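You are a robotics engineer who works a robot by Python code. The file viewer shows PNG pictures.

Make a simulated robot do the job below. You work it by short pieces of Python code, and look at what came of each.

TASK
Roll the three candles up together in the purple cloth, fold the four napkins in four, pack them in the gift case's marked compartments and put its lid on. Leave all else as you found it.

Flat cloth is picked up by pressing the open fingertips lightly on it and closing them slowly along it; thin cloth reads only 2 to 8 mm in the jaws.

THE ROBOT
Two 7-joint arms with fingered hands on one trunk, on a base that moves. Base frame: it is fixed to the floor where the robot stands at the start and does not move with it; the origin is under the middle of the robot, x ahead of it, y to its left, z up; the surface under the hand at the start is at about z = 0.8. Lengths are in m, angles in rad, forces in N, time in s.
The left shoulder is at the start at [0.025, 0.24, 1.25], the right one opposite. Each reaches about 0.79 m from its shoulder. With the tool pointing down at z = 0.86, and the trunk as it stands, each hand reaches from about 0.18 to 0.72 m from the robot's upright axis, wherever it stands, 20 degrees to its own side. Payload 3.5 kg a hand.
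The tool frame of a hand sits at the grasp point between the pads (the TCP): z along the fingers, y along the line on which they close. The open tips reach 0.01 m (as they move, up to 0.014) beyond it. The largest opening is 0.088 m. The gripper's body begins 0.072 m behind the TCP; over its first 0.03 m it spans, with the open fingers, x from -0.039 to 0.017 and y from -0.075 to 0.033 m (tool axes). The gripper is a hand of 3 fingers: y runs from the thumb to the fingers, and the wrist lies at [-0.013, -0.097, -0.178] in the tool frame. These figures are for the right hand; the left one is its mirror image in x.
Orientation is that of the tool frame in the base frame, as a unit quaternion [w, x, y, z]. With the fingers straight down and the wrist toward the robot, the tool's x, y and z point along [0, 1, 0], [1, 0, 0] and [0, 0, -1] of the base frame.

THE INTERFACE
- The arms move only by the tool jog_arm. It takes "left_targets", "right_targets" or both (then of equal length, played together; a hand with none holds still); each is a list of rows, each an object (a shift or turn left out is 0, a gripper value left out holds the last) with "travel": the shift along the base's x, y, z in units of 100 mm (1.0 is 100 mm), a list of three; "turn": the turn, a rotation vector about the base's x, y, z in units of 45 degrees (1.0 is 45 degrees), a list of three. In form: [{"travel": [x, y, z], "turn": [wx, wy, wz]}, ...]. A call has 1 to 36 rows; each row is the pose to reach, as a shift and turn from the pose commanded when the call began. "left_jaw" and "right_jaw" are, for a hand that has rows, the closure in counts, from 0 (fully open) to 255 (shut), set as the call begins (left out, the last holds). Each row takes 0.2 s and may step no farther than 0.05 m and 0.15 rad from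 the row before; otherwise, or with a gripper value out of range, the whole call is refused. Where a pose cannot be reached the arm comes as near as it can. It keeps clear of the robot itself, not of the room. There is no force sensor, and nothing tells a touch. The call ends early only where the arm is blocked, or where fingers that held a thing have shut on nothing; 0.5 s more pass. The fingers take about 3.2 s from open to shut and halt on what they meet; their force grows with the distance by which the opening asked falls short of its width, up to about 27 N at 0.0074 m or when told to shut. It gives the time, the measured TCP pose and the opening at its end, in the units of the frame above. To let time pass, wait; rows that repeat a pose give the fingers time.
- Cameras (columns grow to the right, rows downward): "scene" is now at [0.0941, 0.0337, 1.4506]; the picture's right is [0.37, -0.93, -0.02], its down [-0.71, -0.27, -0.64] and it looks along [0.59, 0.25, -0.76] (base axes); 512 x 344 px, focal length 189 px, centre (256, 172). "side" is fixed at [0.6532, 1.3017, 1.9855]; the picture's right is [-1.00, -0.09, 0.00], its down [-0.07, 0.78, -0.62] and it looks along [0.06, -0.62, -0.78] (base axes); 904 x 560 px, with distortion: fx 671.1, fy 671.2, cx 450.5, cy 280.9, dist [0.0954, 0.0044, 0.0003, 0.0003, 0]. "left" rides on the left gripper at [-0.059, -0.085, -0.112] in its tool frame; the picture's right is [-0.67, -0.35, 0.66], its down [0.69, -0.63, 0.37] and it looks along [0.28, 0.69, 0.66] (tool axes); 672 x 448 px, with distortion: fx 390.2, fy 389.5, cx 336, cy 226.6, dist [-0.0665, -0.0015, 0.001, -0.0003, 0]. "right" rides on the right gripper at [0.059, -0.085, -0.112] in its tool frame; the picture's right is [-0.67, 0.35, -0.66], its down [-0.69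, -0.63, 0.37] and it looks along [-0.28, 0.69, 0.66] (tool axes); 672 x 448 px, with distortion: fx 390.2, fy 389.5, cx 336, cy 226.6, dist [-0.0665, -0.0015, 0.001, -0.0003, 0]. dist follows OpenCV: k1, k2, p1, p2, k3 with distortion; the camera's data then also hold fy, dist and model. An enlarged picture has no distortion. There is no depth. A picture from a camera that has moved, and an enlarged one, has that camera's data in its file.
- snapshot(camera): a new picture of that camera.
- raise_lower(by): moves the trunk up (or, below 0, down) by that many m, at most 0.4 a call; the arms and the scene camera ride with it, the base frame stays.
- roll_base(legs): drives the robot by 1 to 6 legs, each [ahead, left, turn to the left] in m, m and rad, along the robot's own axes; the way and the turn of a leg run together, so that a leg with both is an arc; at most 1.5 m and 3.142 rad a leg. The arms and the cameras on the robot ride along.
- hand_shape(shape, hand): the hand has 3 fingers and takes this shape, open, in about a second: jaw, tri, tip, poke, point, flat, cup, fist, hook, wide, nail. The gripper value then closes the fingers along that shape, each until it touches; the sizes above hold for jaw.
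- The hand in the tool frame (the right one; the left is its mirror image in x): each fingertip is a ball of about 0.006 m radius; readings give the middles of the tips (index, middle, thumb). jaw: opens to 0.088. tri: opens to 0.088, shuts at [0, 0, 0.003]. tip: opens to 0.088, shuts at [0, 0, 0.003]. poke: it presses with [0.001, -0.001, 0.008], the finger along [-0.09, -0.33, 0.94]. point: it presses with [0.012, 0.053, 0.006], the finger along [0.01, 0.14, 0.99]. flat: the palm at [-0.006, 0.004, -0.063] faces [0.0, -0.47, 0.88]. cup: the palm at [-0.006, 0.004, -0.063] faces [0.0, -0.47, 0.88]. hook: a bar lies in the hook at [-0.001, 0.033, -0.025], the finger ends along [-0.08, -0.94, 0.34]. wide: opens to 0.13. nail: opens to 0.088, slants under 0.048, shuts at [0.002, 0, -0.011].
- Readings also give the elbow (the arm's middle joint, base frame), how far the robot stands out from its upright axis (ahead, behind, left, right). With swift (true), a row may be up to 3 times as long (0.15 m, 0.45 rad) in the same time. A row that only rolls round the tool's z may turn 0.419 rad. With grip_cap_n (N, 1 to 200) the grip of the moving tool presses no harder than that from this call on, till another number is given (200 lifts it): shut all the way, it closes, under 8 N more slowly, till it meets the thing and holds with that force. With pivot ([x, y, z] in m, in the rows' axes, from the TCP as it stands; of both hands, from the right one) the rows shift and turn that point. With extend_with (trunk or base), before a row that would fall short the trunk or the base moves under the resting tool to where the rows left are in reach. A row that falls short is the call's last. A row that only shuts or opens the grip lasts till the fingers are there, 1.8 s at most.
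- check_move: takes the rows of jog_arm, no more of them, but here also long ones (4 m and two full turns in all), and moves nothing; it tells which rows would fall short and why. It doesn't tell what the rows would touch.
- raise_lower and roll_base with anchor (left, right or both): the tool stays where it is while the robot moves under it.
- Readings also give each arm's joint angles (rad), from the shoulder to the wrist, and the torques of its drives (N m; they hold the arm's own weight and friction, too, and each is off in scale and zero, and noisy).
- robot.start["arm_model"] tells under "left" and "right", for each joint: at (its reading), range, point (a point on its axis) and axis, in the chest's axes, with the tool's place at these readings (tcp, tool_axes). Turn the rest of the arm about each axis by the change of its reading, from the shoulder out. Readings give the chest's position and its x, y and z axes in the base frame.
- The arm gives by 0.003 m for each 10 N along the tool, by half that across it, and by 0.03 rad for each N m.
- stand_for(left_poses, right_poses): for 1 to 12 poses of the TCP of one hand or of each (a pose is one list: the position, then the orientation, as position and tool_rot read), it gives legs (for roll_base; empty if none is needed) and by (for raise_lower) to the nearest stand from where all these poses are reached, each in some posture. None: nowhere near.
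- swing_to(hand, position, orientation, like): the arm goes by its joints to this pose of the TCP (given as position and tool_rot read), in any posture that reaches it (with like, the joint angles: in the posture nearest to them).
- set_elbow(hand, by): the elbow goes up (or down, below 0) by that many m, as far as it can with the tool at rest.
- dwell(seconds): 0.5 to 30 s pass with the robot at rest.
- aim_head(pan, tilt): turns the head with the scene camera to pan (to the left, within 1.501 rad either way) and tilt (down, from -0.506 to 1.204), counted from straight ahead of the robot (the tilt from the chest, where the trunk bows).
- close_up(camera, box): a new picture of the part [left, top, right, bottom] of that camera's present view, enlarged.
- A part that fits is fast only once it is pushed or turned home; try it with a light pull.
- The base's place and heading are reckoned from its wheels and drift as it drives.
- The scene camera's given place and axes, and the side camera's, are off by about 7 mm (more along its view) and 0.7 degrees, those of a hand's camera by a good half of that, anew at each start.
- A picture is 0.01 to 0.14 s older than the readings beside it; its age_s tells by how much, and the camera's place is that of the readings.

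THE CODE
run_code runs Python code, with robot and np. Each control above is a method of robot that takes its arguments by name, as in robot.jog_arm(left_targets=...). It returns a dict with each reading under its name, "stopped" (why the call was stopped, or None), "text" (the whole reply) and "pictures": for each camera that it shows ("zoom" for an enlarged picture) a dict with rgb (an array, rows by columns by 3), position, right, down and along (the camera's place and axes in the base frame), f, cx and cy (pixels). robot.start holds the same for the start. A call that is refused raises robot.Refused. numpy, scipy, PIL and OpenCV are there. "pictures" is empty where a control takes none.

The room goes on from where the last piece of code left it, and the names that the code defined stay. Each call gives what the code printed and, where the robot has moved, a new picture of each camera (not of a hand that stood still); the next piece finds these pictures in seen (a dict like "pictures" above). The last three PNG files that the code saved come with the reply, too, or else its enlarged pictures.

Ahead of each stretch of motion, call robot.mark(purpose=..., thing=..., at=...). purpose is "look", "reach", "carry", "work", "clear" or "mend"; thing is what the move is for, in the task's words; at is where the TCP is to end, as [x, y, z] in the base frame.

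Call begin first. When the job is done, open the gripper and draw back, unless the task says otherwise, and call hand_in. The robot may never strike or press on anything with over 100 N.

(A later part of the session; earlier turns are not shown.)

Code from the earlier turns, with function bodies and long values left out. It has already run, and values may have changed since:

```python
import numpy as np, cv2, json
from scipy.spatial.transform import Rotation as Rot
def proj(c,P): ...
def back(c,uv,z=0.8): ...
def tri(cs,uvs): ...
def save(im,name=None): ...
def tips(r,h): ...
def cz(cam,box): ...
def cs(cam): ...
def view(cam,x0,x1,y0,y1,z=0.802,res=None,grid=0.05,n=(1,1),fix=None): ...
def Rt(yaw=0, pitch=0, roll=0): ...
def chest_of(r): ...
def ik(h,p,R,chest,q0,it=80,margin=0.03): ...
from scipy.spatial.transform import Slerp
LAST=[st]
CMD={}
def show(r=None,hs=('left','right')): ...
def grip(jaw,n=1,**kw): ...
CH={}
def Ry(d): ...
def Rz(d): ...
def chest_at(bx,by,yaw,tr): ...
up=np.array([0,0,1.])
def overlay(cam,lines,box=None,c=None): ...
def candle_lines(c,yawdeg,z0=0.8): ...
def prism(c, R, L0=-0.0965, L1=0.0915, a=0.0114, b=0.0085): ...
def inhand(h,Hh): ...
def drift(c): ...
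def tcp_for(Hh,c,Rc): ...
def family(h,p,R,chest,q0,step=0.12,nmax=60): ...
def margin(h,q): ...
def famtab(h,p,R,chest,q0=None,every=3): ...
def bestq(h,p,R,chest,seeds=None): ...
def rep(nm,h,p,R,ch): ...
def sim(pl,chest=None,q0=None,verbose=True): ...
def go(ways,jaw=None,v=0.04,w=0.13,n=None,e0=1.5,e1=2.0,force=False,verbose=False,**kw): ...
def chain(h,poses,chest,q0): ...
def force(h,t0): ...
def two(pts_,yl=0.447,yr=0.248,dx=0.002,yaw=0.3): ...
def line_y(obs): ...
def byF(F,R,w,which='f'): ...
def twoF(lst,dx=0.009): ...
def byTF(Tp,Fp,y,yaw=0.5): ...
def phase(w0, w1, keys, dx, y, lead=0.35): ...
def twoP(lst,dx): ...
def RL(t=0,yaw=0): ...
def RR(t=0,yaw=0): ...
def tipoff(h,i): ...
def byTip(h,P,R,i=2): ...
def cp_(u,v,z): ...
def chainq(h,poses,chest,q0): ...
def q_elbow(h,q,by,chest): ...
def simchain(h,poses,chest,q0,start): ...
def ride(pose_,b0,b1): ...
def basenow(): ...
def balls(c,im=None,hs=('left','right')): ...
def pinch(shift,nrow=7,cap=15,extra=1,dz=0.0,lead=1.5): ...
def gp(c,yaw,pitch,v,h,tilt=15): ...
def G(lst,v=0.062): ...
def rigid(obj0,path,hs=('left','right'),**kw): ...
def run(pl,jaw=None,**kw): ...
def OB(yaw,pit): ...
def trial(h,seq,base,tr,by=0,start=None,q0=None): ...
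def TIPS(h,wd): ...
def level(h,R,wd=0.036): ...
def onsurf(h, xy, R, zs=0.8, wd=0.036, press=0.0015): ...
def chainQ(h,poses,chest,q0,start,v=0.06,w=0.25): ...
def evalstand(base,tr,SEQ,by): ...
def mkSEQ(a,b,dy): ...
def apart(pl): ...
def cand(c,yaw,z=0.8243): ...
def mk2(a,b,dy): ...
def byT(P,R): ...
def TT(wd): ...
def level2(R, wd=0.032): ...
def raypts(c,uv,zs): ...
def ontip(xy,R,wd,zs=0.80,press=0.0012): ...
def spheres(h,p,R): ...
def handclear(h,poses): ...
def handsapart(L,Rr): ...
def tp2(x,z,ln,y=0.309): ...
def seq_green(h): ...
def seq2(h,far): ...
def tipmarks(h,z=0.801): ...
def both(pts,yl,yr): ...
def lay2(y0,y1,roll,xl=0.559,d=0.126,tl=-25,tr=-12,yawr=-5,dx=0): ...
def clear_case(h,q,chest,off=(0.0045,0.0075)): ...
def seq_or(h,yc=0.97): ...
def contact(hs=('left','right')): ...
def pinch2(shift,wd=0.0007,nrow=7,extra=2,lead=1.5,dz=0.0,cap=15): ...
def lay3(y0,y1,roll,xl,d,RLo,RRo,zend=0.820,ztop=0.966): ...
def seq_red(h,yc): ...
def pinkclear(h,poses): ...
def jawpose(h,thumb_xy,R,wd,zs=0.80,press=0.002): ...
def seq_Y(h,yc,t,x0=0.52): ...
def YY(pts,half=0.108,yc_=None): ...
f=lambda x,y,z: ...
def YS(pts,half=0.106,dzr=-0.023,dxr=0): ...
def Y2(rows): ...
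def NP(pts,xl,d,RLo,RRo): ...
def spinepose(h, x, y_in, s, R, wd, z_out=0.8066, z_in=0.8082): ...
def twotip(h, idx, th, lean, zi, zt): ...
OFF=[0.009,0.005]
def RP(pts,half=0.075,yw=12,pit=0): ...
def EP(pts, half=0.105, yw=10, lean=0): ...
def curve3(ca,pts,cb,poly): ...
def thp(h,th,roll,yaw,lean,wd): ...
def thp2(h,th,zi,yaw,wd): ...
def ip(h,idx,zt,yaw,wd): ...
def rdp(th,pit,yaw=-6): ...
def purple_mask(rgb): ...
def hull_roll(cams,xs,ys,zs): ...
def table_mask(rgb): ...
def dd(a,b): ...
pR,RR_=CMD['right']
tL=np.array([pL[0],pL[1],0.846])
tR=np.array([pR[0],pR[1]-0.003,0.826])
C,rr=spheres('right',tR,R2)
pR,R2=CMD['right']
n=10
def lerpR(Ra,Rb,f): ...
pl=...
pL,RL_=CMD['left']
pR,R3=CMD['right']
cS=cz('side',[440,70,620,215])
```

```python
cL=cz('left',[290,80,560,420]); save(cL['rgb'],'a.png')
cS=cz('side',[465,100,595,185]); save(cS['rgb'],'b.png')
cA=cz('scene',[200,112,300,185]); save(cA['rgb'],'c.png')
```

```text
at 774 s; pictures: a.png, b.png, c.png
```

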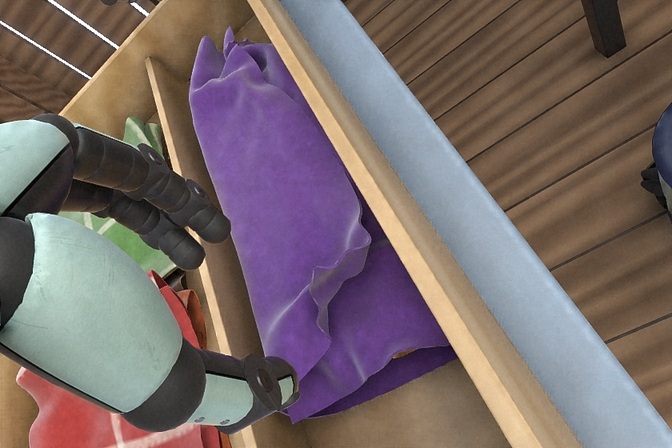

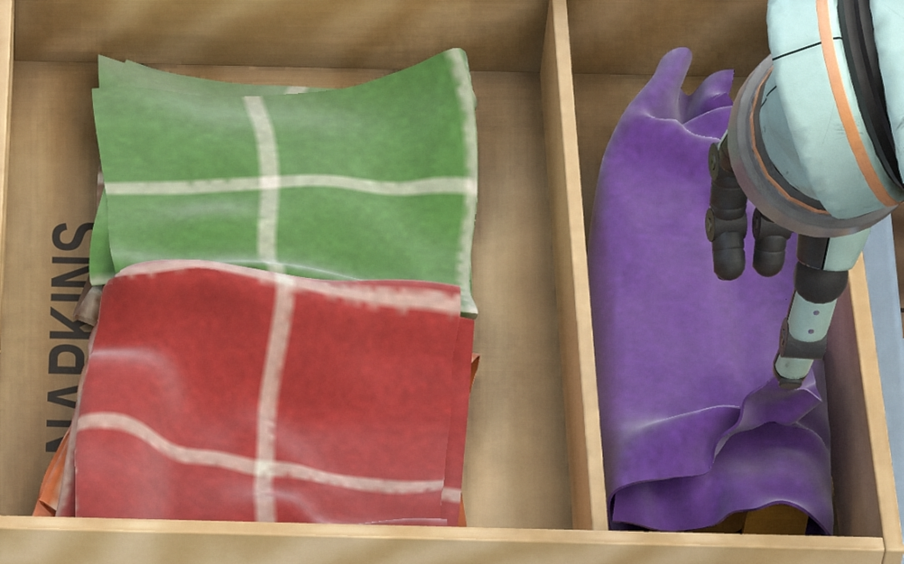

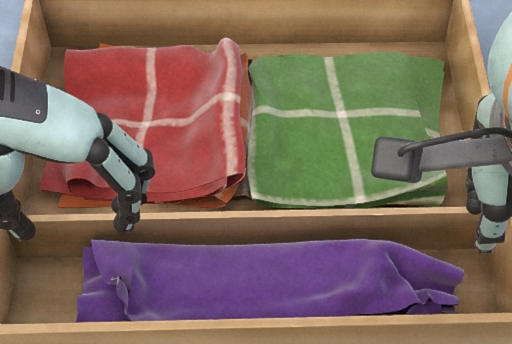

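```python
cS0=cz('side',[440,70,620,215])
for nm,uv in [('FR',(186,71)),('NR',(669,82)),('NL',(717,438)),('FL',(170,426))]: print(nm,back(cS0,uv,0.868).round(4))
def vw(u,v,x1=0.84,y1=0.16,res=0.0005): return np.array([x1-v*res,y1-u*res])
print('scene',vw(801,127),vw(839,797),vw(119,841),vw(81,169))
```

```text
FR [[ 0.7664 -0.2452  0.868 ]]
NR [[ 0.4301 -0.261   0.868 ]]
NL [[0.4137 0.0979 0.868 ]]
FL [[0.748  0.1158 0.868 ]]
scene [ 0.7765 -0.2405] [ 0.4415 -0.2595] [0.4195 0.1005] [0.7555 0.1195]
at 774 s; pictures: 1743_zoom.png
```

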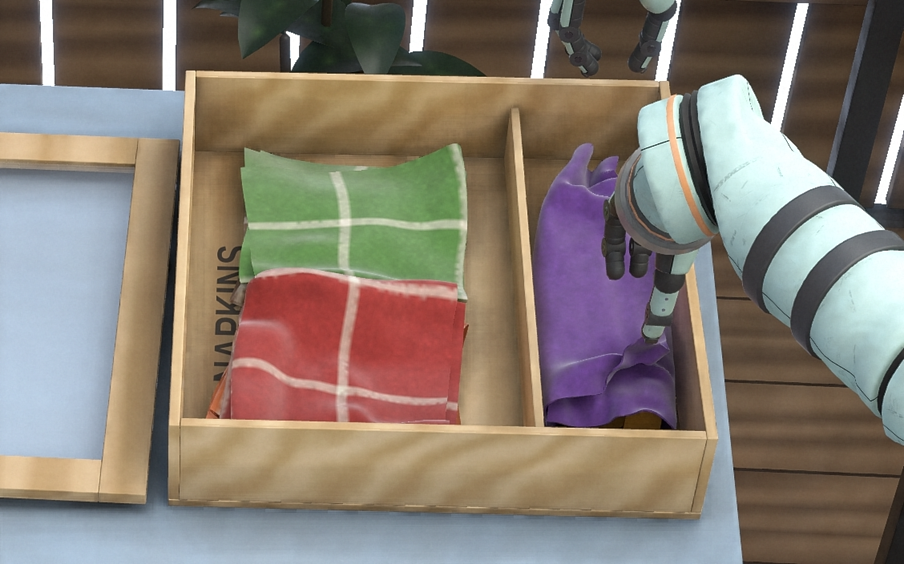

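```python
OFF[0]=0.0087; OFF[1]=0.003
d=drift(cS)
for nm,a,b in [('red spine cross',(284,285),(230,99)),('red mid cross',(265,468),(145,123)),('red spine far',(120,272),(226,41)),('red spine near',(458,297),(232,176)),('green cross',(268,182),(342,113)),('green near right corner',(458,52),(443,172)),('roll tail',(680,50),(463,272)),('roll pleat',(742,408),(120,278))]:
    X,e=tri([d,cA],[a,b]); print(nm,X.round(4),np.round(e,4))
X,e=tri([cL,cA],[(315,270),(120,278)]); print('pleat',X.round(4),np.round(e,4))
save(view('scene',0.72,1.16,-0.30,0.20,z=0.816,res=0.0005,grid=0.02),'a.png')
save(view('side',0.72,1.16,-0.30,0.20,z=0.816,res=0.0005,grid=0.02,fix=drift),'b.png')
cK=cz('side',[365,120,420,165]); save(cK['rgb'],'c.png')
```

```text
red spine cross [ 0.6491 -0.052   0.8459] [0.0001 0.0001]
red mid cross [0.6518 0.018  0.8143] [0.0002 0.0002]
red spine far [ 0.7117 -0.0463  0.8508] [0.0017 0.0017]
red spine near [ 0.58   -0.058   0.8379] [0.002 0.002]
green cross [ 0.6578 -0.1405  0.8248] [0.0001 0.0001]
green near right corner [ 0.5842 -0.2129  0.8397] [0.001 0.001]
roll tail [ 0.4936 -0.2194  0.8411] [0.0007 0.0007]
roll pleat [0.4752 0.0111 0.8517] [0.0001 0.0001]
pleat [0.4629 0.0078 0.8676] [0.0013 0.0013]
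at 774 s; pictures: a.png, b.png, c.png
```

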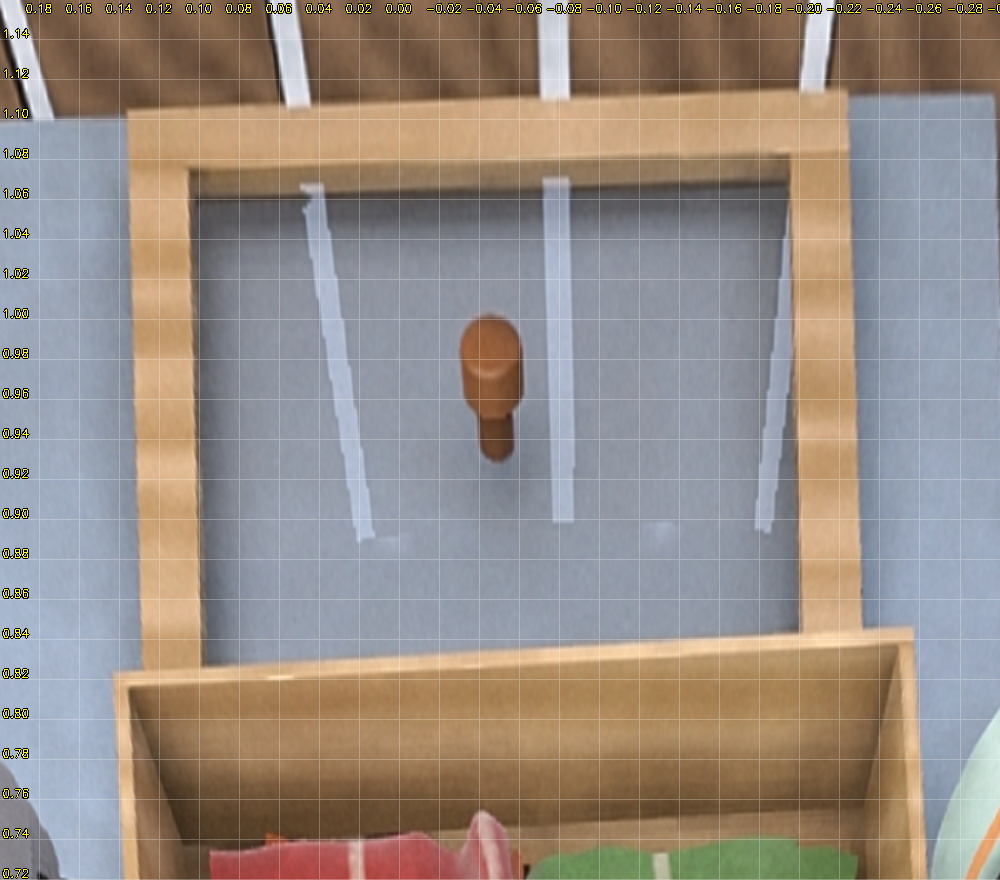

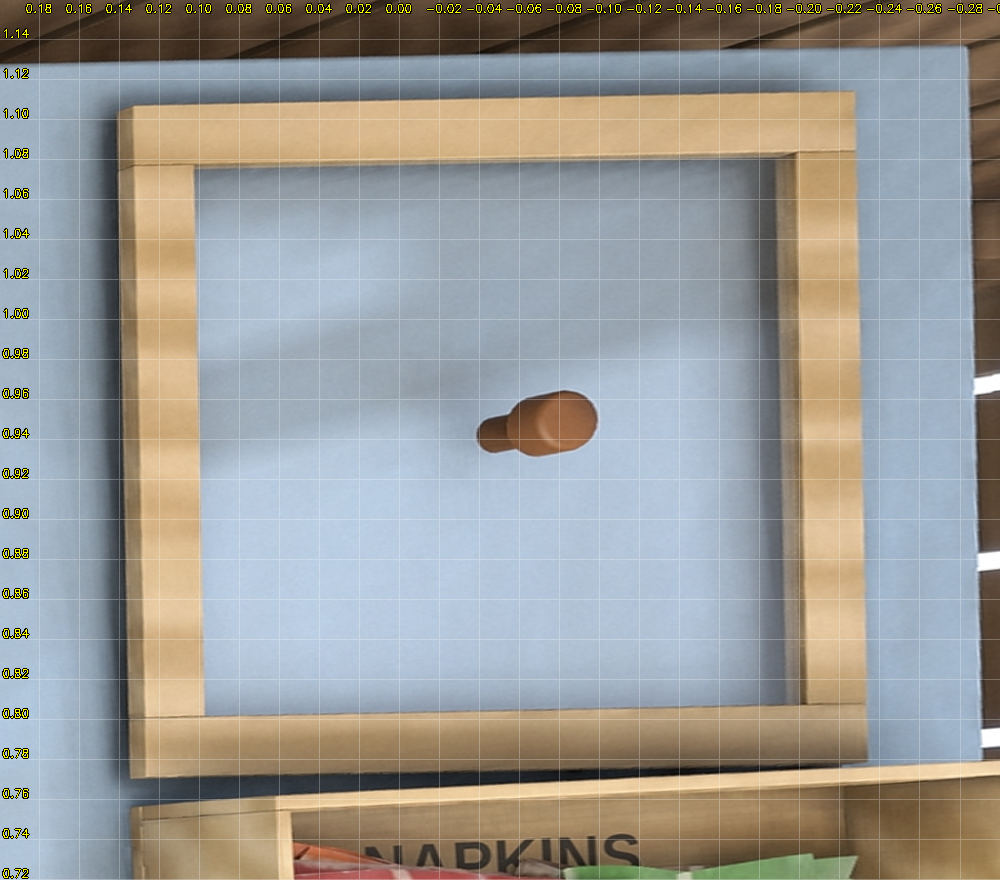

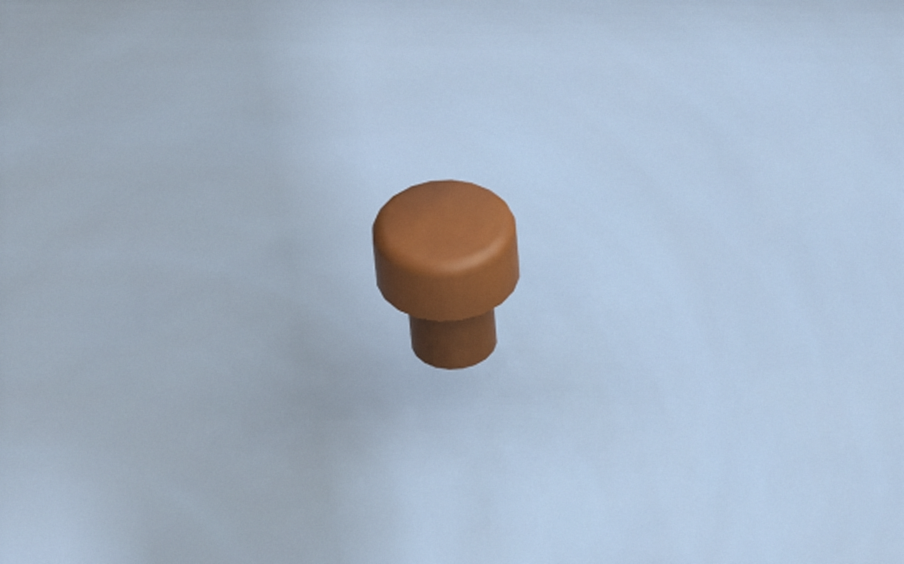

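```python
print(LAST[0]['text'][:2500])
print({k:(v[0].round(3),round(np.degrees(np.arctan2(-v[1][2,0],v[1][0,0])),1)) for k,v in CH.items()})
```

```text
clock: 773.6
left_position: [0.4691, 0.0299, 0.9188]
left_tool_rot: [0.003, 0.994, 0.105, 0.002]
left_grip_width: 0.0443
left_shape: jaw
left_fingertips: [[-0.0051, 0.0293, 0.0031], [0.01, 0.0285, 0.0032], [0.0007, -0.0289, 0.003]]
left_joint angles: [1.155, 1.073, -1.037, 1.88, 1.958, -1.107, -0.145]
left_joint torques: [8.32, 6.29, 8.33, 1.62, 0.13, 0.37, 0.05]
left_elbow: [0.279, 0.354, 1.109]
right_position: [0.4821, -0.2182, 0.9131]
right_tool_rot: [-0.037, 0.742, 0.668, -0.044]
right_grip_width: 0.0202
right_shape: jaw
right_fingertips: [[0.005, 0.0149, 0.0023], [-0.009, 0.0155, 0.0029], [-0.0005, -0.0159, 0.0017]]
right_joint angles: [1.101, 0.857, -0.955, 2.075, 1.452, -2.053, 2.077]
right_joint torques: [8.25, 5.81, 6.04, 1.19, -0.25, -0.16, 0.05]
right_elbow: [0.315, -0.492, 1.065]
left joints allow a turn about the tool's z of: [1.571, -1.92]
right joints allow a turn about the tool's z of: [0.698, -2.618]
trunk travel left (down, up): [-0.231, 0.224]
robot x, y, heading: [0.0009, -0.095, 0.019]
stands out: [0.53, 0.26, 0.51, 0.47]
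chest position: [0.0171, -0.095, 1.1538]
chest axes: [[0.9905, 0.0166, -0.1366], [-0.0168, 0.9999, -0.0003], [0.1366, 0.0025, 0.9906]]
head pan, tilt: [0.002, 0.848]
{-0.29: (array([0.106, 0.002, 0.931]), np.float64(26.3)), -0.18: (array([0.048, 0.002, 1.062]), np.float64(14.6)), 0: (array([-0.015,  0.002,  1.251]), np.float64(2.7)), -0.16: (array([0.039, 0.002, 1.086]), np.float64(12.7)), -0.09: (array([0.011, 0.001, 1.16 ]), np.float64(7.4))}
at 774 s; pictures: none, as the robot has not moved
```

```python
K=np.array([0.9415,-0.048,0.832]); Cc=np.array([0.598,-0.070,0.832+0.060])
res=[]
h='right'
import itertools
q_now=np.array(LAST[0]['right_joint angles'])
for by_,tr,(nm,R),eb in itertools.product([0.10,0.18],[-0.18,-0.22,-0.26,-0.29],[('RD0',Rt(0,0)),('RD15',Rt(0,15)),('RD25',Rt(0,25)),('RD y30 p15',Rt(30,15)),('RR-20',RR(-20,0)),('RR-35',RR(-35,0)),('RR-20y-30',RR(-20,-30))],[0,0.06]):
    base=(0.13,by_,1.0); ch=chest_at(*base,tr)
    st=ride((np.array([0.55,-0.25,0.96]),Rt(0,5)),basenow(),base)
    q,e=ik(h,*st,ch,q_now)
    if eb: q=q_elbow(h,q,eb,ch)
    r1=chainQ(h,[(K+up*0.07-np.array([0.05,0,0]),R),(K,R)],ch,q,st)
    if r1['worst']>1e-3: continue
    r2=chainQ(h,[(K+up*0.085,R),(Cc+up*0.025,Rz(2)@R),(Cc,Rz(2)@R)],ch,r1['q'],(K,R))
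    res.append((round(min(r1['mg'],r2['mg']),2),by_,tr,nm,eb,'w %.3f'%r2['worst'],'j',r1['j'],r2['j'],'mg',round(r1['mg'],2),round(r2['mg'],2),'cl',r1['cl'],r2['cl'],'q6',round(min(r1['q6'],r2['q6']),2),'q4',r1['q'][3].round(2),r2['q'][3].round(2)))
for x in sorted(res,reverse=True)[:40]: print(*x)
```

```text
0.19 0.18 -0.26 RR-35 0.06 w 0.000 j 4 4 mg 0.36 0.19 cl 0.065 0.075 q6 1.14 q4 0.69 2.33
0.15 0.18 -0.26 RR-35 0 w 0.000 j 4 4 mg 0.38 0.15 cl 0.0 0.0 q6 1.74 q4 0.68 2.36
0.15 0.18 -0.29 RR-35 0 w 0.000 j 4 6 mg 0.4 0.15 cl 0.0 0.0 q6 2.0 q4 0.84 2.36
0.13 0.18 -0.29 RR-20y-30 0 w 0.000 j 6 4 mg 0.4 0.13 cl 0.0 0.0 q6 1.84 q4 0.86 2.38
0.12 0.18 -0.26 RR-20y-30 0 w 0.000 j 4 4 mg 0.42 0.12 cl 0.019 0.0 q6 1.62 q4 0.73 2.39
0.11 0.18 -0.26 RR-20y-30 0.06 w 0.000 j 4 4 mg 0.4 0.11 cl 0.078 0.088 q6 0.76 q4 0.73 2.4
0.11 0.18 -0.29 RR-20y-30 0.06 w 0.000 j 4 4 mg 0.42 0.11 cl 0.057 0.063 q6 0.95 q4 0.87 2.4
0.09 0.18 -0.22 RD y30 p15 0 w 0.000 j 4 4 mg 0.41 0.09 cl 0.053 0.026 q6 1.18 q4 0.72 2.43
0.09 0.1 -0.22 RR-35 0 w 0.000 j 4 4 mg 0.38 0.09 cl 0.047 0.034 q6 1.35 q4 0.42 2.42
0.08 0.18 -0.29 RD0 0 w 0.000 j 6 4 mg 0.41 0.08 cl 0.017 0.002 q6 1.78 q4 0.94 2.43
0.08 0.1 -0.22 RR-35 0.06 w 0.000 j 4 4 mg 0.37 0.08 cl 0.104 0.109 q6 0.99 q4 0.42 2.43
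0.08 0.1 -0.22 RR-20y-30 0 w 0.000 j 4 4 mg 0.38 0.08 cl 0.073 0.05 q6 1.26 q4 0.41 2.43
0.07 0.18 -0.22 RD0 0 w 0.000 j 4 4 mg 0.42 0.07 cl 0.093 0.068 q6 1.32 q4 0.56 2.44
0.07 0.18 -0.22 RD y30 p15 0.06 w 0.000 j 4 4 mg 0.4 0.07 cl 0.088 0.097 q6 0.29 q4 0.73 2.45
0.07 0.1 -0.22 RR-20y-30 0.06 w 0.000 j 4 4 mg 0.38 0.07 cl 0.12 0.122 q6 1.17 q4 0.42 2.45
0.07 0.1 -0.29 RR-20y-30 0 w 0.000 j 6 4 mg 0.39 0.07 cl 0.0 0.0 q6 1.76 q4 0.89 2.44
0.06 0.18 -0.26 RD0 0 w 0.000 j 4 4 mg 0.42 0.06 cl 0.053 0.027 q6 1.59 q4 0.83 2.45
0.06 0.18 -0.29 RD y30 p15 0 w 0.000 j 6 4 mg 0.43 0.06 cl 0.0 0.0 q6 1.64 q4 1.06 2.46
0.06 0.1 -0.22 RD0 0 w 0.000 j 4 4 mg 0.44 0.06 cl 0.1 0.072 q6 1.29 q4 0.48 2.45
0.06 0.1 -0.26 RR-35 0.06 w 0.000 j 4 4 mg 0.37 0.06 cl 0.058 0.068 q6 1.04 q4 0.78 2.46
0.06 0.1 -0.26 RR-35 0 w 0.000 j 4 4 mg 0.38 0.06 cl 0.0 0.0 q6 1.63 q4 0.78 2.46
0.06 0.1 -0.26 RR-20y-30 0 w 0.000 j 4 4 mg 0.42 0.06 cl 0.026 0.0 q6 1.55 q4 0.76 2.45
0.06 0.1 -0.29 RR-35 0.06 w 0.000 j 4 4 mg 0.39 0.06 cl 0.034 0.045 q6 0.93 q4 0.92 2.45
0.06 0.1 -0.29 RR-35 0 w 0.000 j 6 4 mg 0.4 0.06 cl 0.0 0.0 q6 1.87 q4 0.92 2.46
0.05 0.18 -0.22 RD0 0.06 w 0.000 j 4 4 mg 0.41 0.05 cl 0.126 0.135 q6 1.22 q4 0.57 2.47
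0.05 0.18 -0.26 RD y30 p15 0 w 0.000 j 4 4 mg 0.41 0.05 cl 0.003 0.0 q6 1.43 q4 0.95 2.46
0.05 0.1 -0.29 RR-20y-30 0.06 w 0.000 j 4 4 mg 0.43 0.05 cl 0.055 0.063 q6 1.39 q4 0.89 2.46
0.05 0.1 -0.29 RD0 0 w 0.000 j 6 4 mg 0.39 0.05 cl 0.027 0.014 q6 1.76 q4 0.9 2.46
0.04 0.18 -0.29 RD0 0.06 w 0.000 j 4 4 mg 0.43 0.04 cl 0.069 0.073 q6 1.45 q4 0.95 2.48
0.04 0.1 -0.22 RD0 0.06 w 0.000 j 4 4 mg 0.43 0.04 cl 0.132 0.141 q6 1.22 q4 0.49 2.47
0.04 0.1 -0.26 RR-20y-30 0.06 w 0.000 j 4 4 mg 0.41 0.04 cl 0.076 0.087 q6 1.32 q4 0.76 2.47
0.04 0.1 -0.26 RD0 0 w 0.000 j 4 4 mg 0.44 0.04 cl 0.062 0.034 q6 1.58 q4 0.78 2.47
0.03 0.18 -0.18 RD25 0.06 w 0.031 j 4 4 mg 0.43 0.03 cl 0.086 0.06 q6 0.7 q4 0.95 2.48
0.03 0.18 -0.18 RD25 0 w 0.031 j 4 4 mg 0.44 0.03 cl 0.083 0.06 q6 0.78 q4 0.95 2.48
0.03 0.18 -0.18 RD15 0.06 w 0.012 j 4 4 mg 0.44 0.03 cl 0.113 0.066 q6 0.83 q4 0.77 2.48
0.03 0.18 -0.18 RD15 0 w 0.012 j 4 4 mg 0.45 0.03 cl 0.107 0.066 q6 0.92 q4 0.76 2.48
0.03 0.18 -0.22 RR-20y-30 0.06 w 0.272 j 4 4 mg 0.3 0.03 cl 0.122 0.14 q6 1.23 q4 0.34 0.06
0.03 0.18 -0.22 RR-20y-30 0 w 0.272 j 4 4 mg 0.3 0.03 cl 0.068 0.135 q6 1.31 q4 0.33 0.06
0.03 0.18 -0.22 RD25 0.06 w 0.030 j 4 4 mg 0.39 0.03 cl 0.079 0.08 q6 0.9 q4 1.19 2.48
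0.03 0.18 -0.22 RD25 0 w 0.030 j 4 4 mg 0.4 0.03 cl 0.028 0.029 q6 1.02 q4 1.18 2.48
at 774 s; pictures: none, as the robot has not moved
```

```python
a=view('left',0.41,0.55,-0.08,0.10,z=0.836,res=0.0003,grid=0.02)
b=view('side',0.41,0.55,-0.08,0.10,z=0.836,res=0.0003,grid=0.02,fix=drift)
c=view('scene',0.41,0.55,-0.08,0.10,z=0.836,res=0.0003,grid=0.02)
save(np.vstack([np.hstack([a,b]),np.hstack([c,c*0])]),'a.png')
```

```text
at 774 s; pictures: a.png
```

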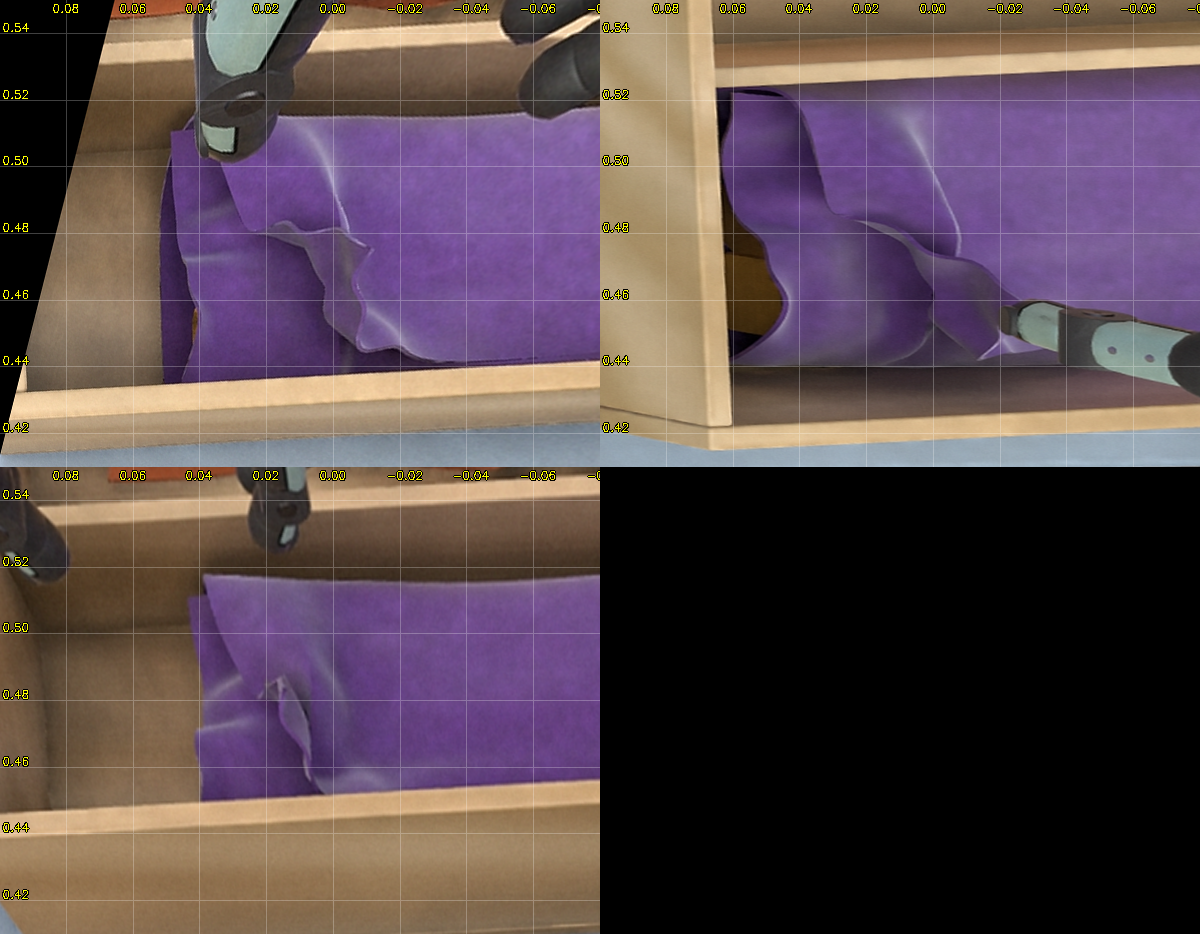

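```python
R=RL(0,4)
robot.mark(purpose='work',thing='corner of the purple cloth',at=[0.463,0.028,0.8435])
r=go({'left':[((0.467,-0.02,0.885),R),((0.466,-0.03,0.855),R),((0.465,-0.018,0.8465),R),((0.464,0.005,0.8445),R),((0.463,0.026,0.8435),R)]},{'left':0.0},v=0.009,verbose=True)
show(hs=('left',)); print(tips(LAST[0],'left'))
save(cs('left')['rgb'],'b.png')
robot.mark(purpose='clear',thing='corner of the purple cloth',at=[0.45,0.12,0.96])
r=go({'left':[((0.463,0.031,0.862),R),((0.462,0.045,0.91),R),((0.46,0.10,0.96),R)]},v=0.025)
cS=cz('side',[465,100,595,185]); save(cS['rgb'],'a.png')
cA=cz('scene',[200,112,300,185]); save(cA['rgb'],'c.png')
```

```text
left OK rows 19 worst 0.0002 q [ 1.03  0.96 -1.07  1.74  1.94 -1.09 -0.42] elbow [0.28  0.336 1.063] arm to case/table [0.154 0.221] limit 4 0.64 step 0.03
left p [0.4625 0.0271 0.8431] err mm [-0.5  1.1 -0.4] ang 0.4 w 0.0 elb [0.277, 0.339, 1.062] q [1.026, 0.958, -1.056, 1.752, 1.944, -1.094, -0.417]
t 777.7 base [0.0009, -0.095, 0.019] chest [0.0171, -0.095, 1.1538] [0.9905, 0.0166, -0.1366] trunk [-0.231, 0.224]
[[0.4565 0.026  0.8406]
 [0.472  0.0295 0.8402]
 [0.463  0.0284 0.8411]]
at 780 s; pictures: scene, left, side, b.png, a.png, c.png
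```

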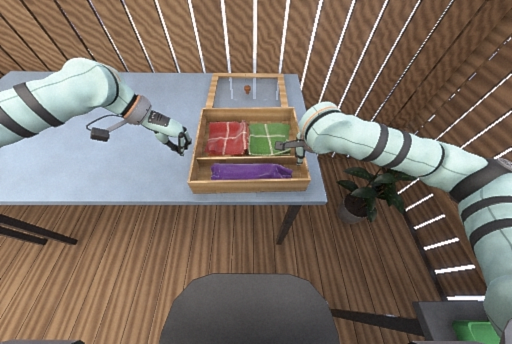

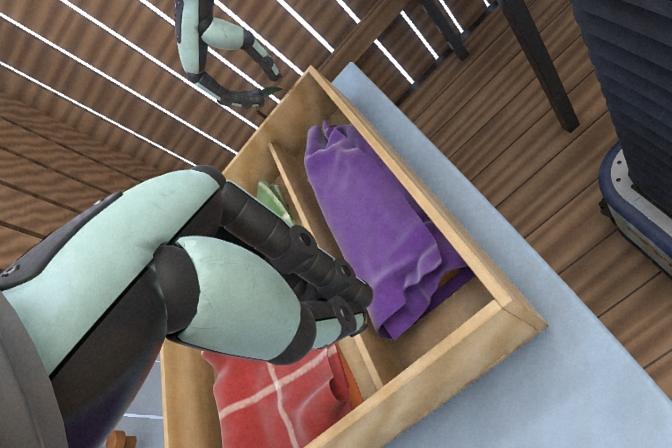

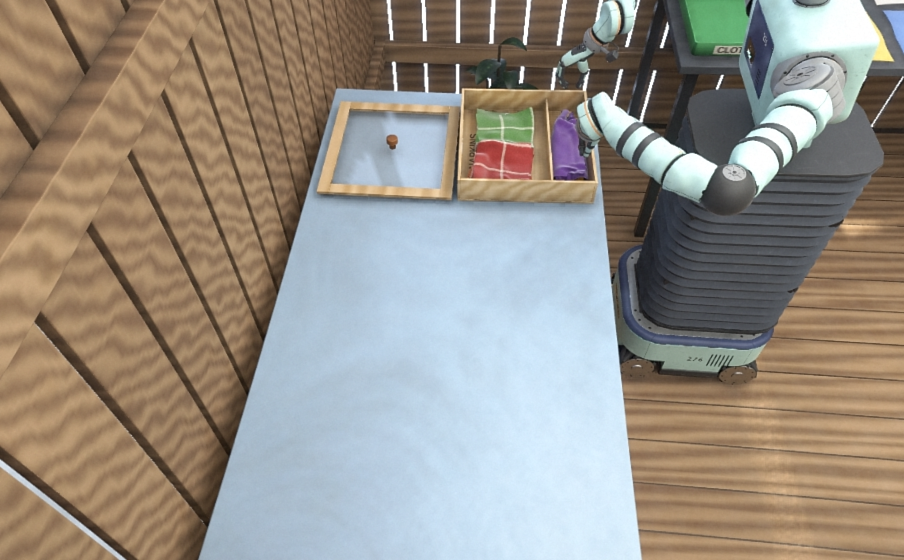

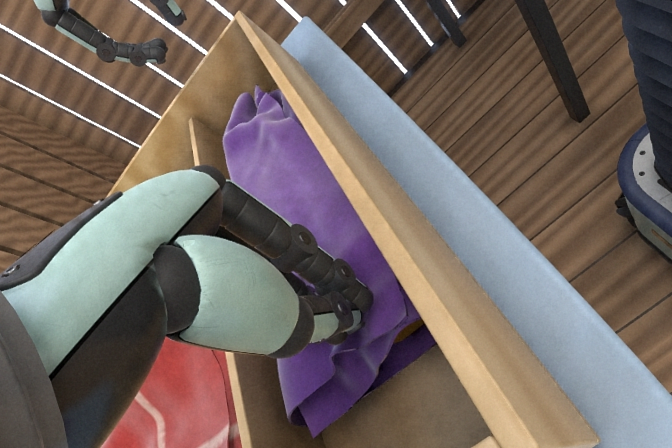

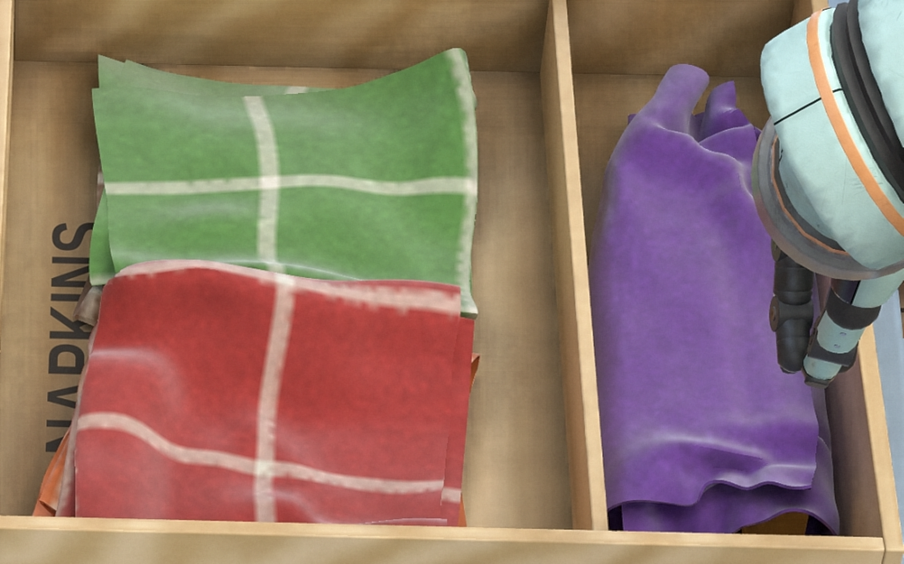

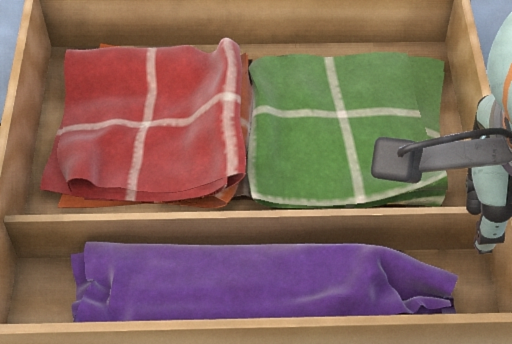

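```python
cR=cs('right'); print(proj(cR,[[0.58,-0.05,0.83],[0.71,-0.046,0.85]]))
cL=cs('left'); print(proj(cL,[[0.58,-0.05,0.83],[0.71,-0.046,0.85]]))
cA=cz('scene',[222,116,262,160]); save(cA['rgb'],'a.png')
cL=cz('left',[180,330,380,448]); save(cL['rgb'],'b.png')
cS=cz('side',[470,130,545,170]); save(cS['rgb'],'c.png')
```

```text
[[ 87.9863   5.0824]
 [218.4681 -88.355 ]]
[[295.877  285.332 ]
 [202.6747 355.2915]]
at 783 s; pictures: a.png, b.png, c.png
```

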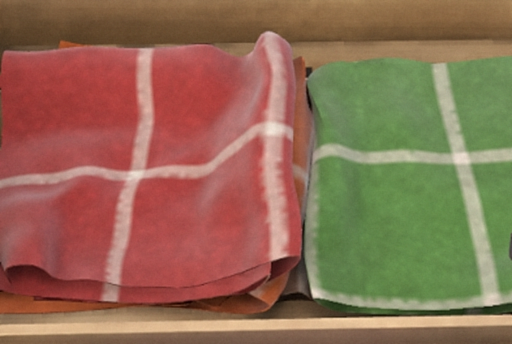

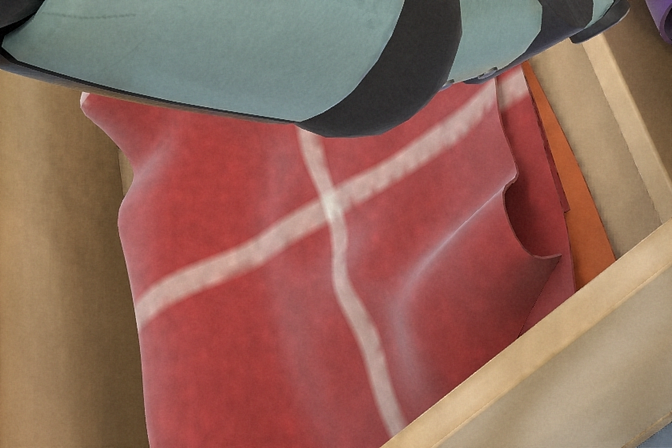

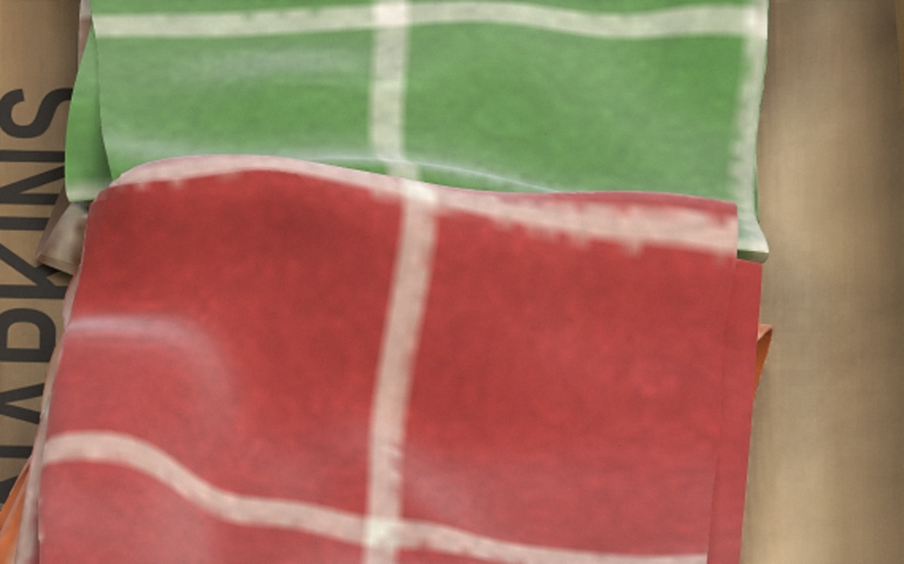

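```python
h='right'; ch=chest_of(LAST[0]); Rp=level('right',Rt(0,0),0.05)
Pp=np.array([0.662,-0.046,0.8275])
r0=chainQ(h,[(np.array([0.62,-0.06,0.91]),Rp),(Pp+np.array([0,0.006,0.035]),Rp),(Pp,Rp)],ch,LAST[0]['right_joint angles'],CMD[h])
print({k:np.round(v,2) for k,v in r0.items() if k in('worst','mg','j','cl','q6','q')})
for by_,tr,eb,pre in itertools.product([0.12,0.17],[-0.21,-0.23],[0,0.04,0.07],[(0.62,-0.19,1.03)]):
    Rg=Rt(0,0)
    r1=chainQ(h,[(Pp+up*0.07,Rp),(np.array(pre),Rg)],ch,r0['q'],(Pp,Rp)); q=r1['q']
    if eb: q=q_elbow(h,q,eb,ch)
    base=(0.13,by_,1.0); ch2=chest_at(*base,tr)
    st=ride((np.array(pre)+up*(tr+0.10),Rg),basenow(),base)
    q,e=ik(h,*st,ch2,q)
    r2=chainQ(h,[(K+up*0.06-np.array([0.02,0,0]),Rg),(K+up*0.008,Rg)],ch2,q,st)
    r3=chainQ(h,[(K+up*0.08,Rg),(K+up*0.09+np.array([-0.20,-0.022,0]),Rz(2)@Rg)],ch2,r2['q'],r2['end'])
    b2=(0.0,by_,1.0); ch3=chest_at(*b2,tr); st3=ride(r3['end'],base,b2)
    r4=chainQ(h,[(Cc+up*0.02,Rz(2)@Rg),(Cc+up*0.008,Rz(2)@Rg)],ch3,r3['q'],st3)
    print(by_,tr,eb,'|',*['w%.3f mg%.2f(q%d) cl%.3f q6 %.2f q4 %.2f|'%(x['worst'],x['mg'],x['j'],x['cl'],x['q6'],x['q'][3]) for x in (r1,r2,r3,r4)])
```

```text
{'worst': np.float64(0.0), 'mg': np.float64(0.46), 'j': np.int64(2), 'cl': np.float64(0.14), 'q6': np.float64(1.18), 'q': array([ 1.4 ,  0.06, -1.08,  0.61,  0.93, -1.18,  1.34])}
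0.12 -0.21 0 | w0.000 mg0.49(q2) cl0.154 q6 1.24 q4 1.53| w0.000 mg0.35(q4) cl0.109 q6 1.22 q4 0.39| w0.000 mg0.26(q4) cl0.093 q6 1.26 q4 1.86| w0.000 mg0.58(q4) cl0.107 q6 2.07 q4 1.94|
0.12 -0.21 0.04 | w0.000 mg0.49(q2) cl0.154 q6 1.24 q4 1.53| w0.000 mg0.36(q4) cl0.145 q6 1.18 q4 0.39| w0.000 mg0.27(q4) cl0.143 q6 1.22 q4 1.87| w0.000 mg0.57(q4) cl0.159 q6 1.79 q4 1.95|
0.12 -0.21 0.07 | w0.000 mg0.49(q2) cl0.154 q6 1.24 q4 1.53| w0.000 mg0.36(q4) cl0.149 q6 1.15 q4 0.39| w0.000 mg0.27(q4) cl0.158 q6 1.19 q4 1.88| w0.000 mg0.56(q4) cl0.187 q6 1.63 q4 1.95|
0.12 -0.23 0 | w0.000 mg0.49(q2) cl0.154 q6 1.24 q4 1.53| w0.000 mg0.58(q4) cl0.083 q6 1.38 q4 0.62| w0.000 mg0.50(q4) cl0.080 q6 1.42 q4 1.89| w0.000 mg0.55(q4) cl0.093 q6 2.15 q4 1.96|
0.12 -0.23 0.04 | w0.000 mg0.49(q2) cl0.154 q6 1.24 q4 1.53| w0.000 mg0.59(q4) cl0.119 q6 1.32 q4 0.62| w0.000 mg0.50(q4) cl0.128 q6 1.35 q4 1.90| w0.000 mg0.54(q4) cl0.149 q6 1.85 q4 1.97|
0.12 -0.23 0.07 | w0.000 mg0.49(q2) cl0.154 q6 1.24 q4 1.53| w0.000 mg0.59(q4) cl0.129 q6 1.26 q4 0.62| w0.000 mg0.50(q4) cl0.138 q6 1.30 q4 1.90| w0.000 mg0.53(q4) cl0.178 q6 1.69 q4 1.98|
0.17 -0.21 0 | w0.000 mg0.49(q2) cl0.154 q6 1.24 q4 1.53| w0.000 mg0.42(q4) cl0.107 q6 1.24 q4 0.45| w0.000 mg0.36(q4) cl0.095 q6 1.28 q4 1.86| w0.000 mg0.58(q4) cl0.121 q6 1.96 q4 1.93|
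0.17 -0.21 0.04 | w0.000 mg0.49(q2) cl0.154 q6 1.24 q4 1.53| w0.000 mg0.42(q4) cl0.140 q6 1.19 q4 0.45| w0.000 mg0.36(q4) cl0.143 q6 1.23 q4 1.87| w0.000 mg0.57(q4) cl0.170 q6 1.67 q4 1.94|
0.17 -0.21 0.07 | w0.000 mg0.49(q2) cl0.154 q6 1.24 q4 1.53| w0.000 mg0.42(q4) cl0.146 q6 1.15 q4 0.46| w0.000 mg0.36(q4) cl0.155 q6 1.19 q4 1.88| w0.000 mg0.56(q4) cl0.194 q6 1.52 q4 1.95|
0.17 -0.23 0 | w0.000 mg0.49(q2) cl0.154 q6 1.24 q4 1.53| w0.000 mg0.62(q4) cl0.082 q6 1.39 q4 0.65| w0.000 mg0.53(q4) cl0.080 q6 1.42 q4 1.88| w0.000 mg0.55(q4) cl0.105 q6 2.05 q4 1.96|
0.17 -0.23 0.04 | w0.000 mg0.49(q2) cl0.154 q6 1.24 q4 1.53| w0.000 mg0.62(q4) cl0.116 q6 1.31 q4 0.65| w0.000 mg0.54(q4) cl0.125 q6 1.35 q4 1.89| w0.000 mg0.54(q4) cl0.159 q6 1.74 q4 1.97|
0.17 -0.23 0.07 | w0.000 mg0.49(q2) cl0.154 q6 1.24 q4 1.53| w0.000 mg0.62(q4) cl0.127 q6 1.25 q4 0.66| w0.000 mg0.54(q4) cl0.136 q6 1.29 q4 1.90| w0.000 mg0.53(q4) cl0.185 q6 1.58 q4 1.98|
at 783 s; pictures: none, as the robot has not moved
```

```python
robot.mark(purpose='work',thing='fold of the red napkin',at=Pp.tolist())
t0={h:np.array(LAST[0][h+'_joint torques']) for h in ('left','right')}
r=go({'right':[((0.60,-0.07,0.915),Rp),(Pp+np.array([0,0.007,0.05]),Rp),(Pp+np.array([0,0.005,0.034]),Rp)],'left':[((0.44,0.18,1.035),RL(0,8))]},{'right':0.05,'left':0.05},v=0.035,verbose=True)
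r=go({'right':[(Pp+np.array([0,-0.002,0]),Rp)]},v=0.007)
show(hs=('right',)); print(tips(LAST[0],'right'))
save(cs('right')['rgb'],'b.png')
cS=cz('side',[465,100,595,185]); save(cS['rgb'],'a.png')
```

```text
right OK rows 11 worst 0.0002 q [ 1.43  0.09 -1.06  0.7   0.98 -1.29  1.38] elbow [ 0.359 -0.251  1.074] arm to case/table [0.171 0.239] limit 4 0.47 step 0.26
left OK rows 11 worst 0.0002 q [ 1.12  1.52 -0.82  1.86  2.59 -1.43 -0.48] elbow [0.189 0.418 1.19 ] arm to case/table [0.286 0.339] limit 5 0.27 step 0.03
arms apart 0.186
right p [ 0.6615 -0.0466  0.8278] err mm [-0.5  1.4  0.3] ang 0.2 w 0.0486 elb [0.353, -0.254, 1.058] q [1.381, 0.089, -1.073, 0.686, 0.92, -1.216, 1.367]
t 787.7 base [0.0009, -0.095, 0.019] chest [0.0174, -0.0933, 1.1526] [0.9903, 0.0164, -0.1379] trunk [-0.231, 0.224]
[[ 0.6918 -0.0415  0.8249]
 [ 0.693  -0.0552  0.8252]
 [ 0.63   -0.0462  0.8259]]
at 788 s; pictures: scene, right, left, side, b.png, a.png
```

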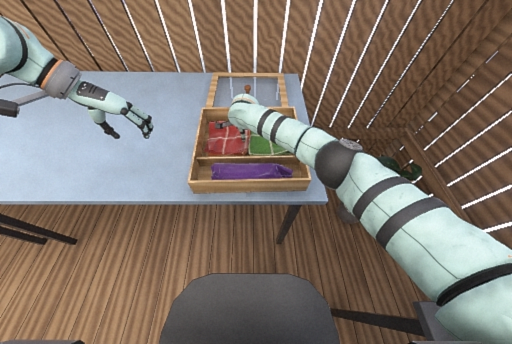

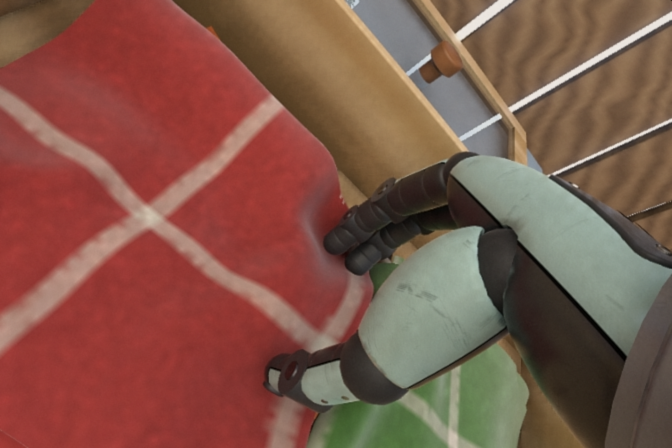

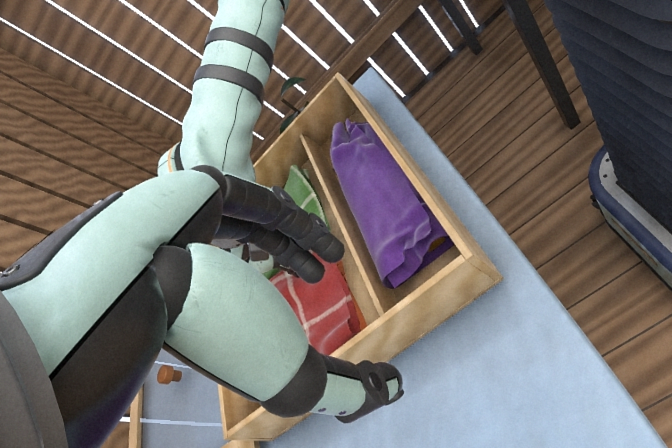

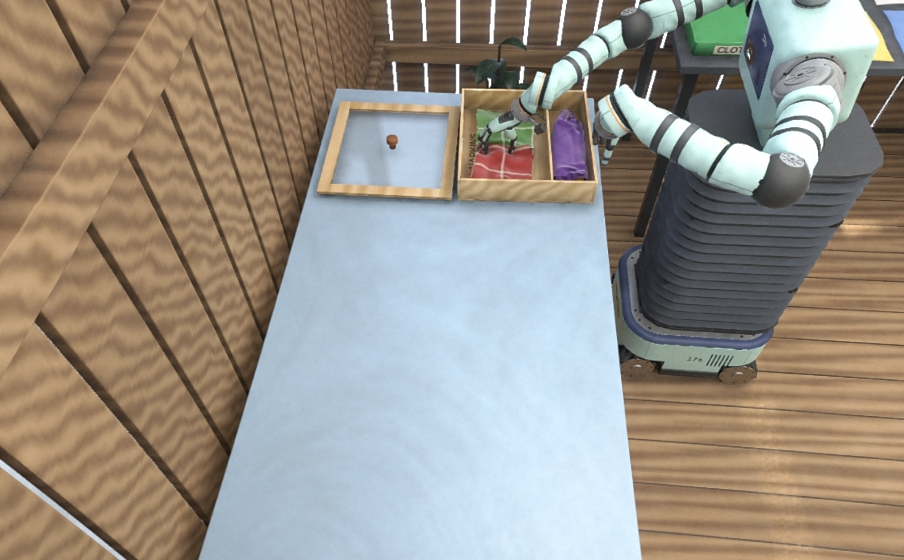

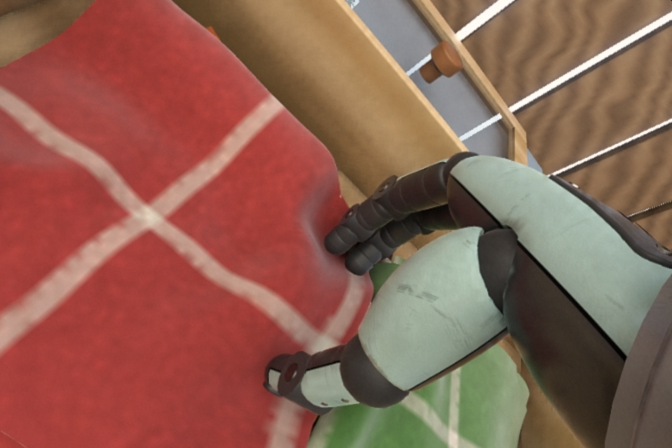

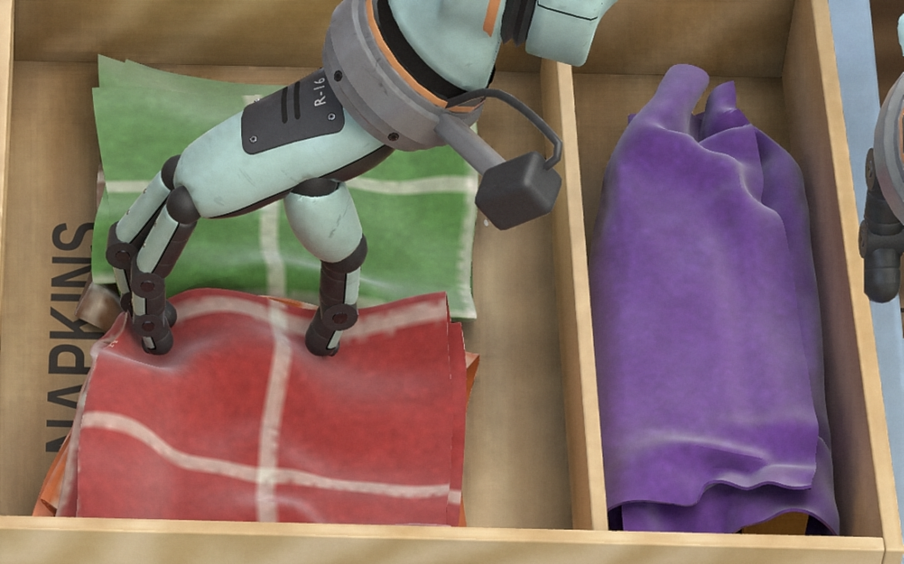

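```python
robot.mark(purpose='clear',thing='fold of the red napkin',at=[0.62,-0.19,1.03])
p,_=CMD['right']
r=go({'right':[(p+up*0.035,Rp),(p+np.array([-0.008,-0.02,0.09]),Rp),((0.62,-0.19,1.03),Rt(0,0))]},v=0.04)
cS=cz('side',[465,100,595,185]); save(cS['rgb'],'a.png')
cA=cz('scene',[200,112,300,185]); save(cA['rgb'],'c.png')
```

```text
at 791 s; pictures: scene, right, side, a.png, c.png
```

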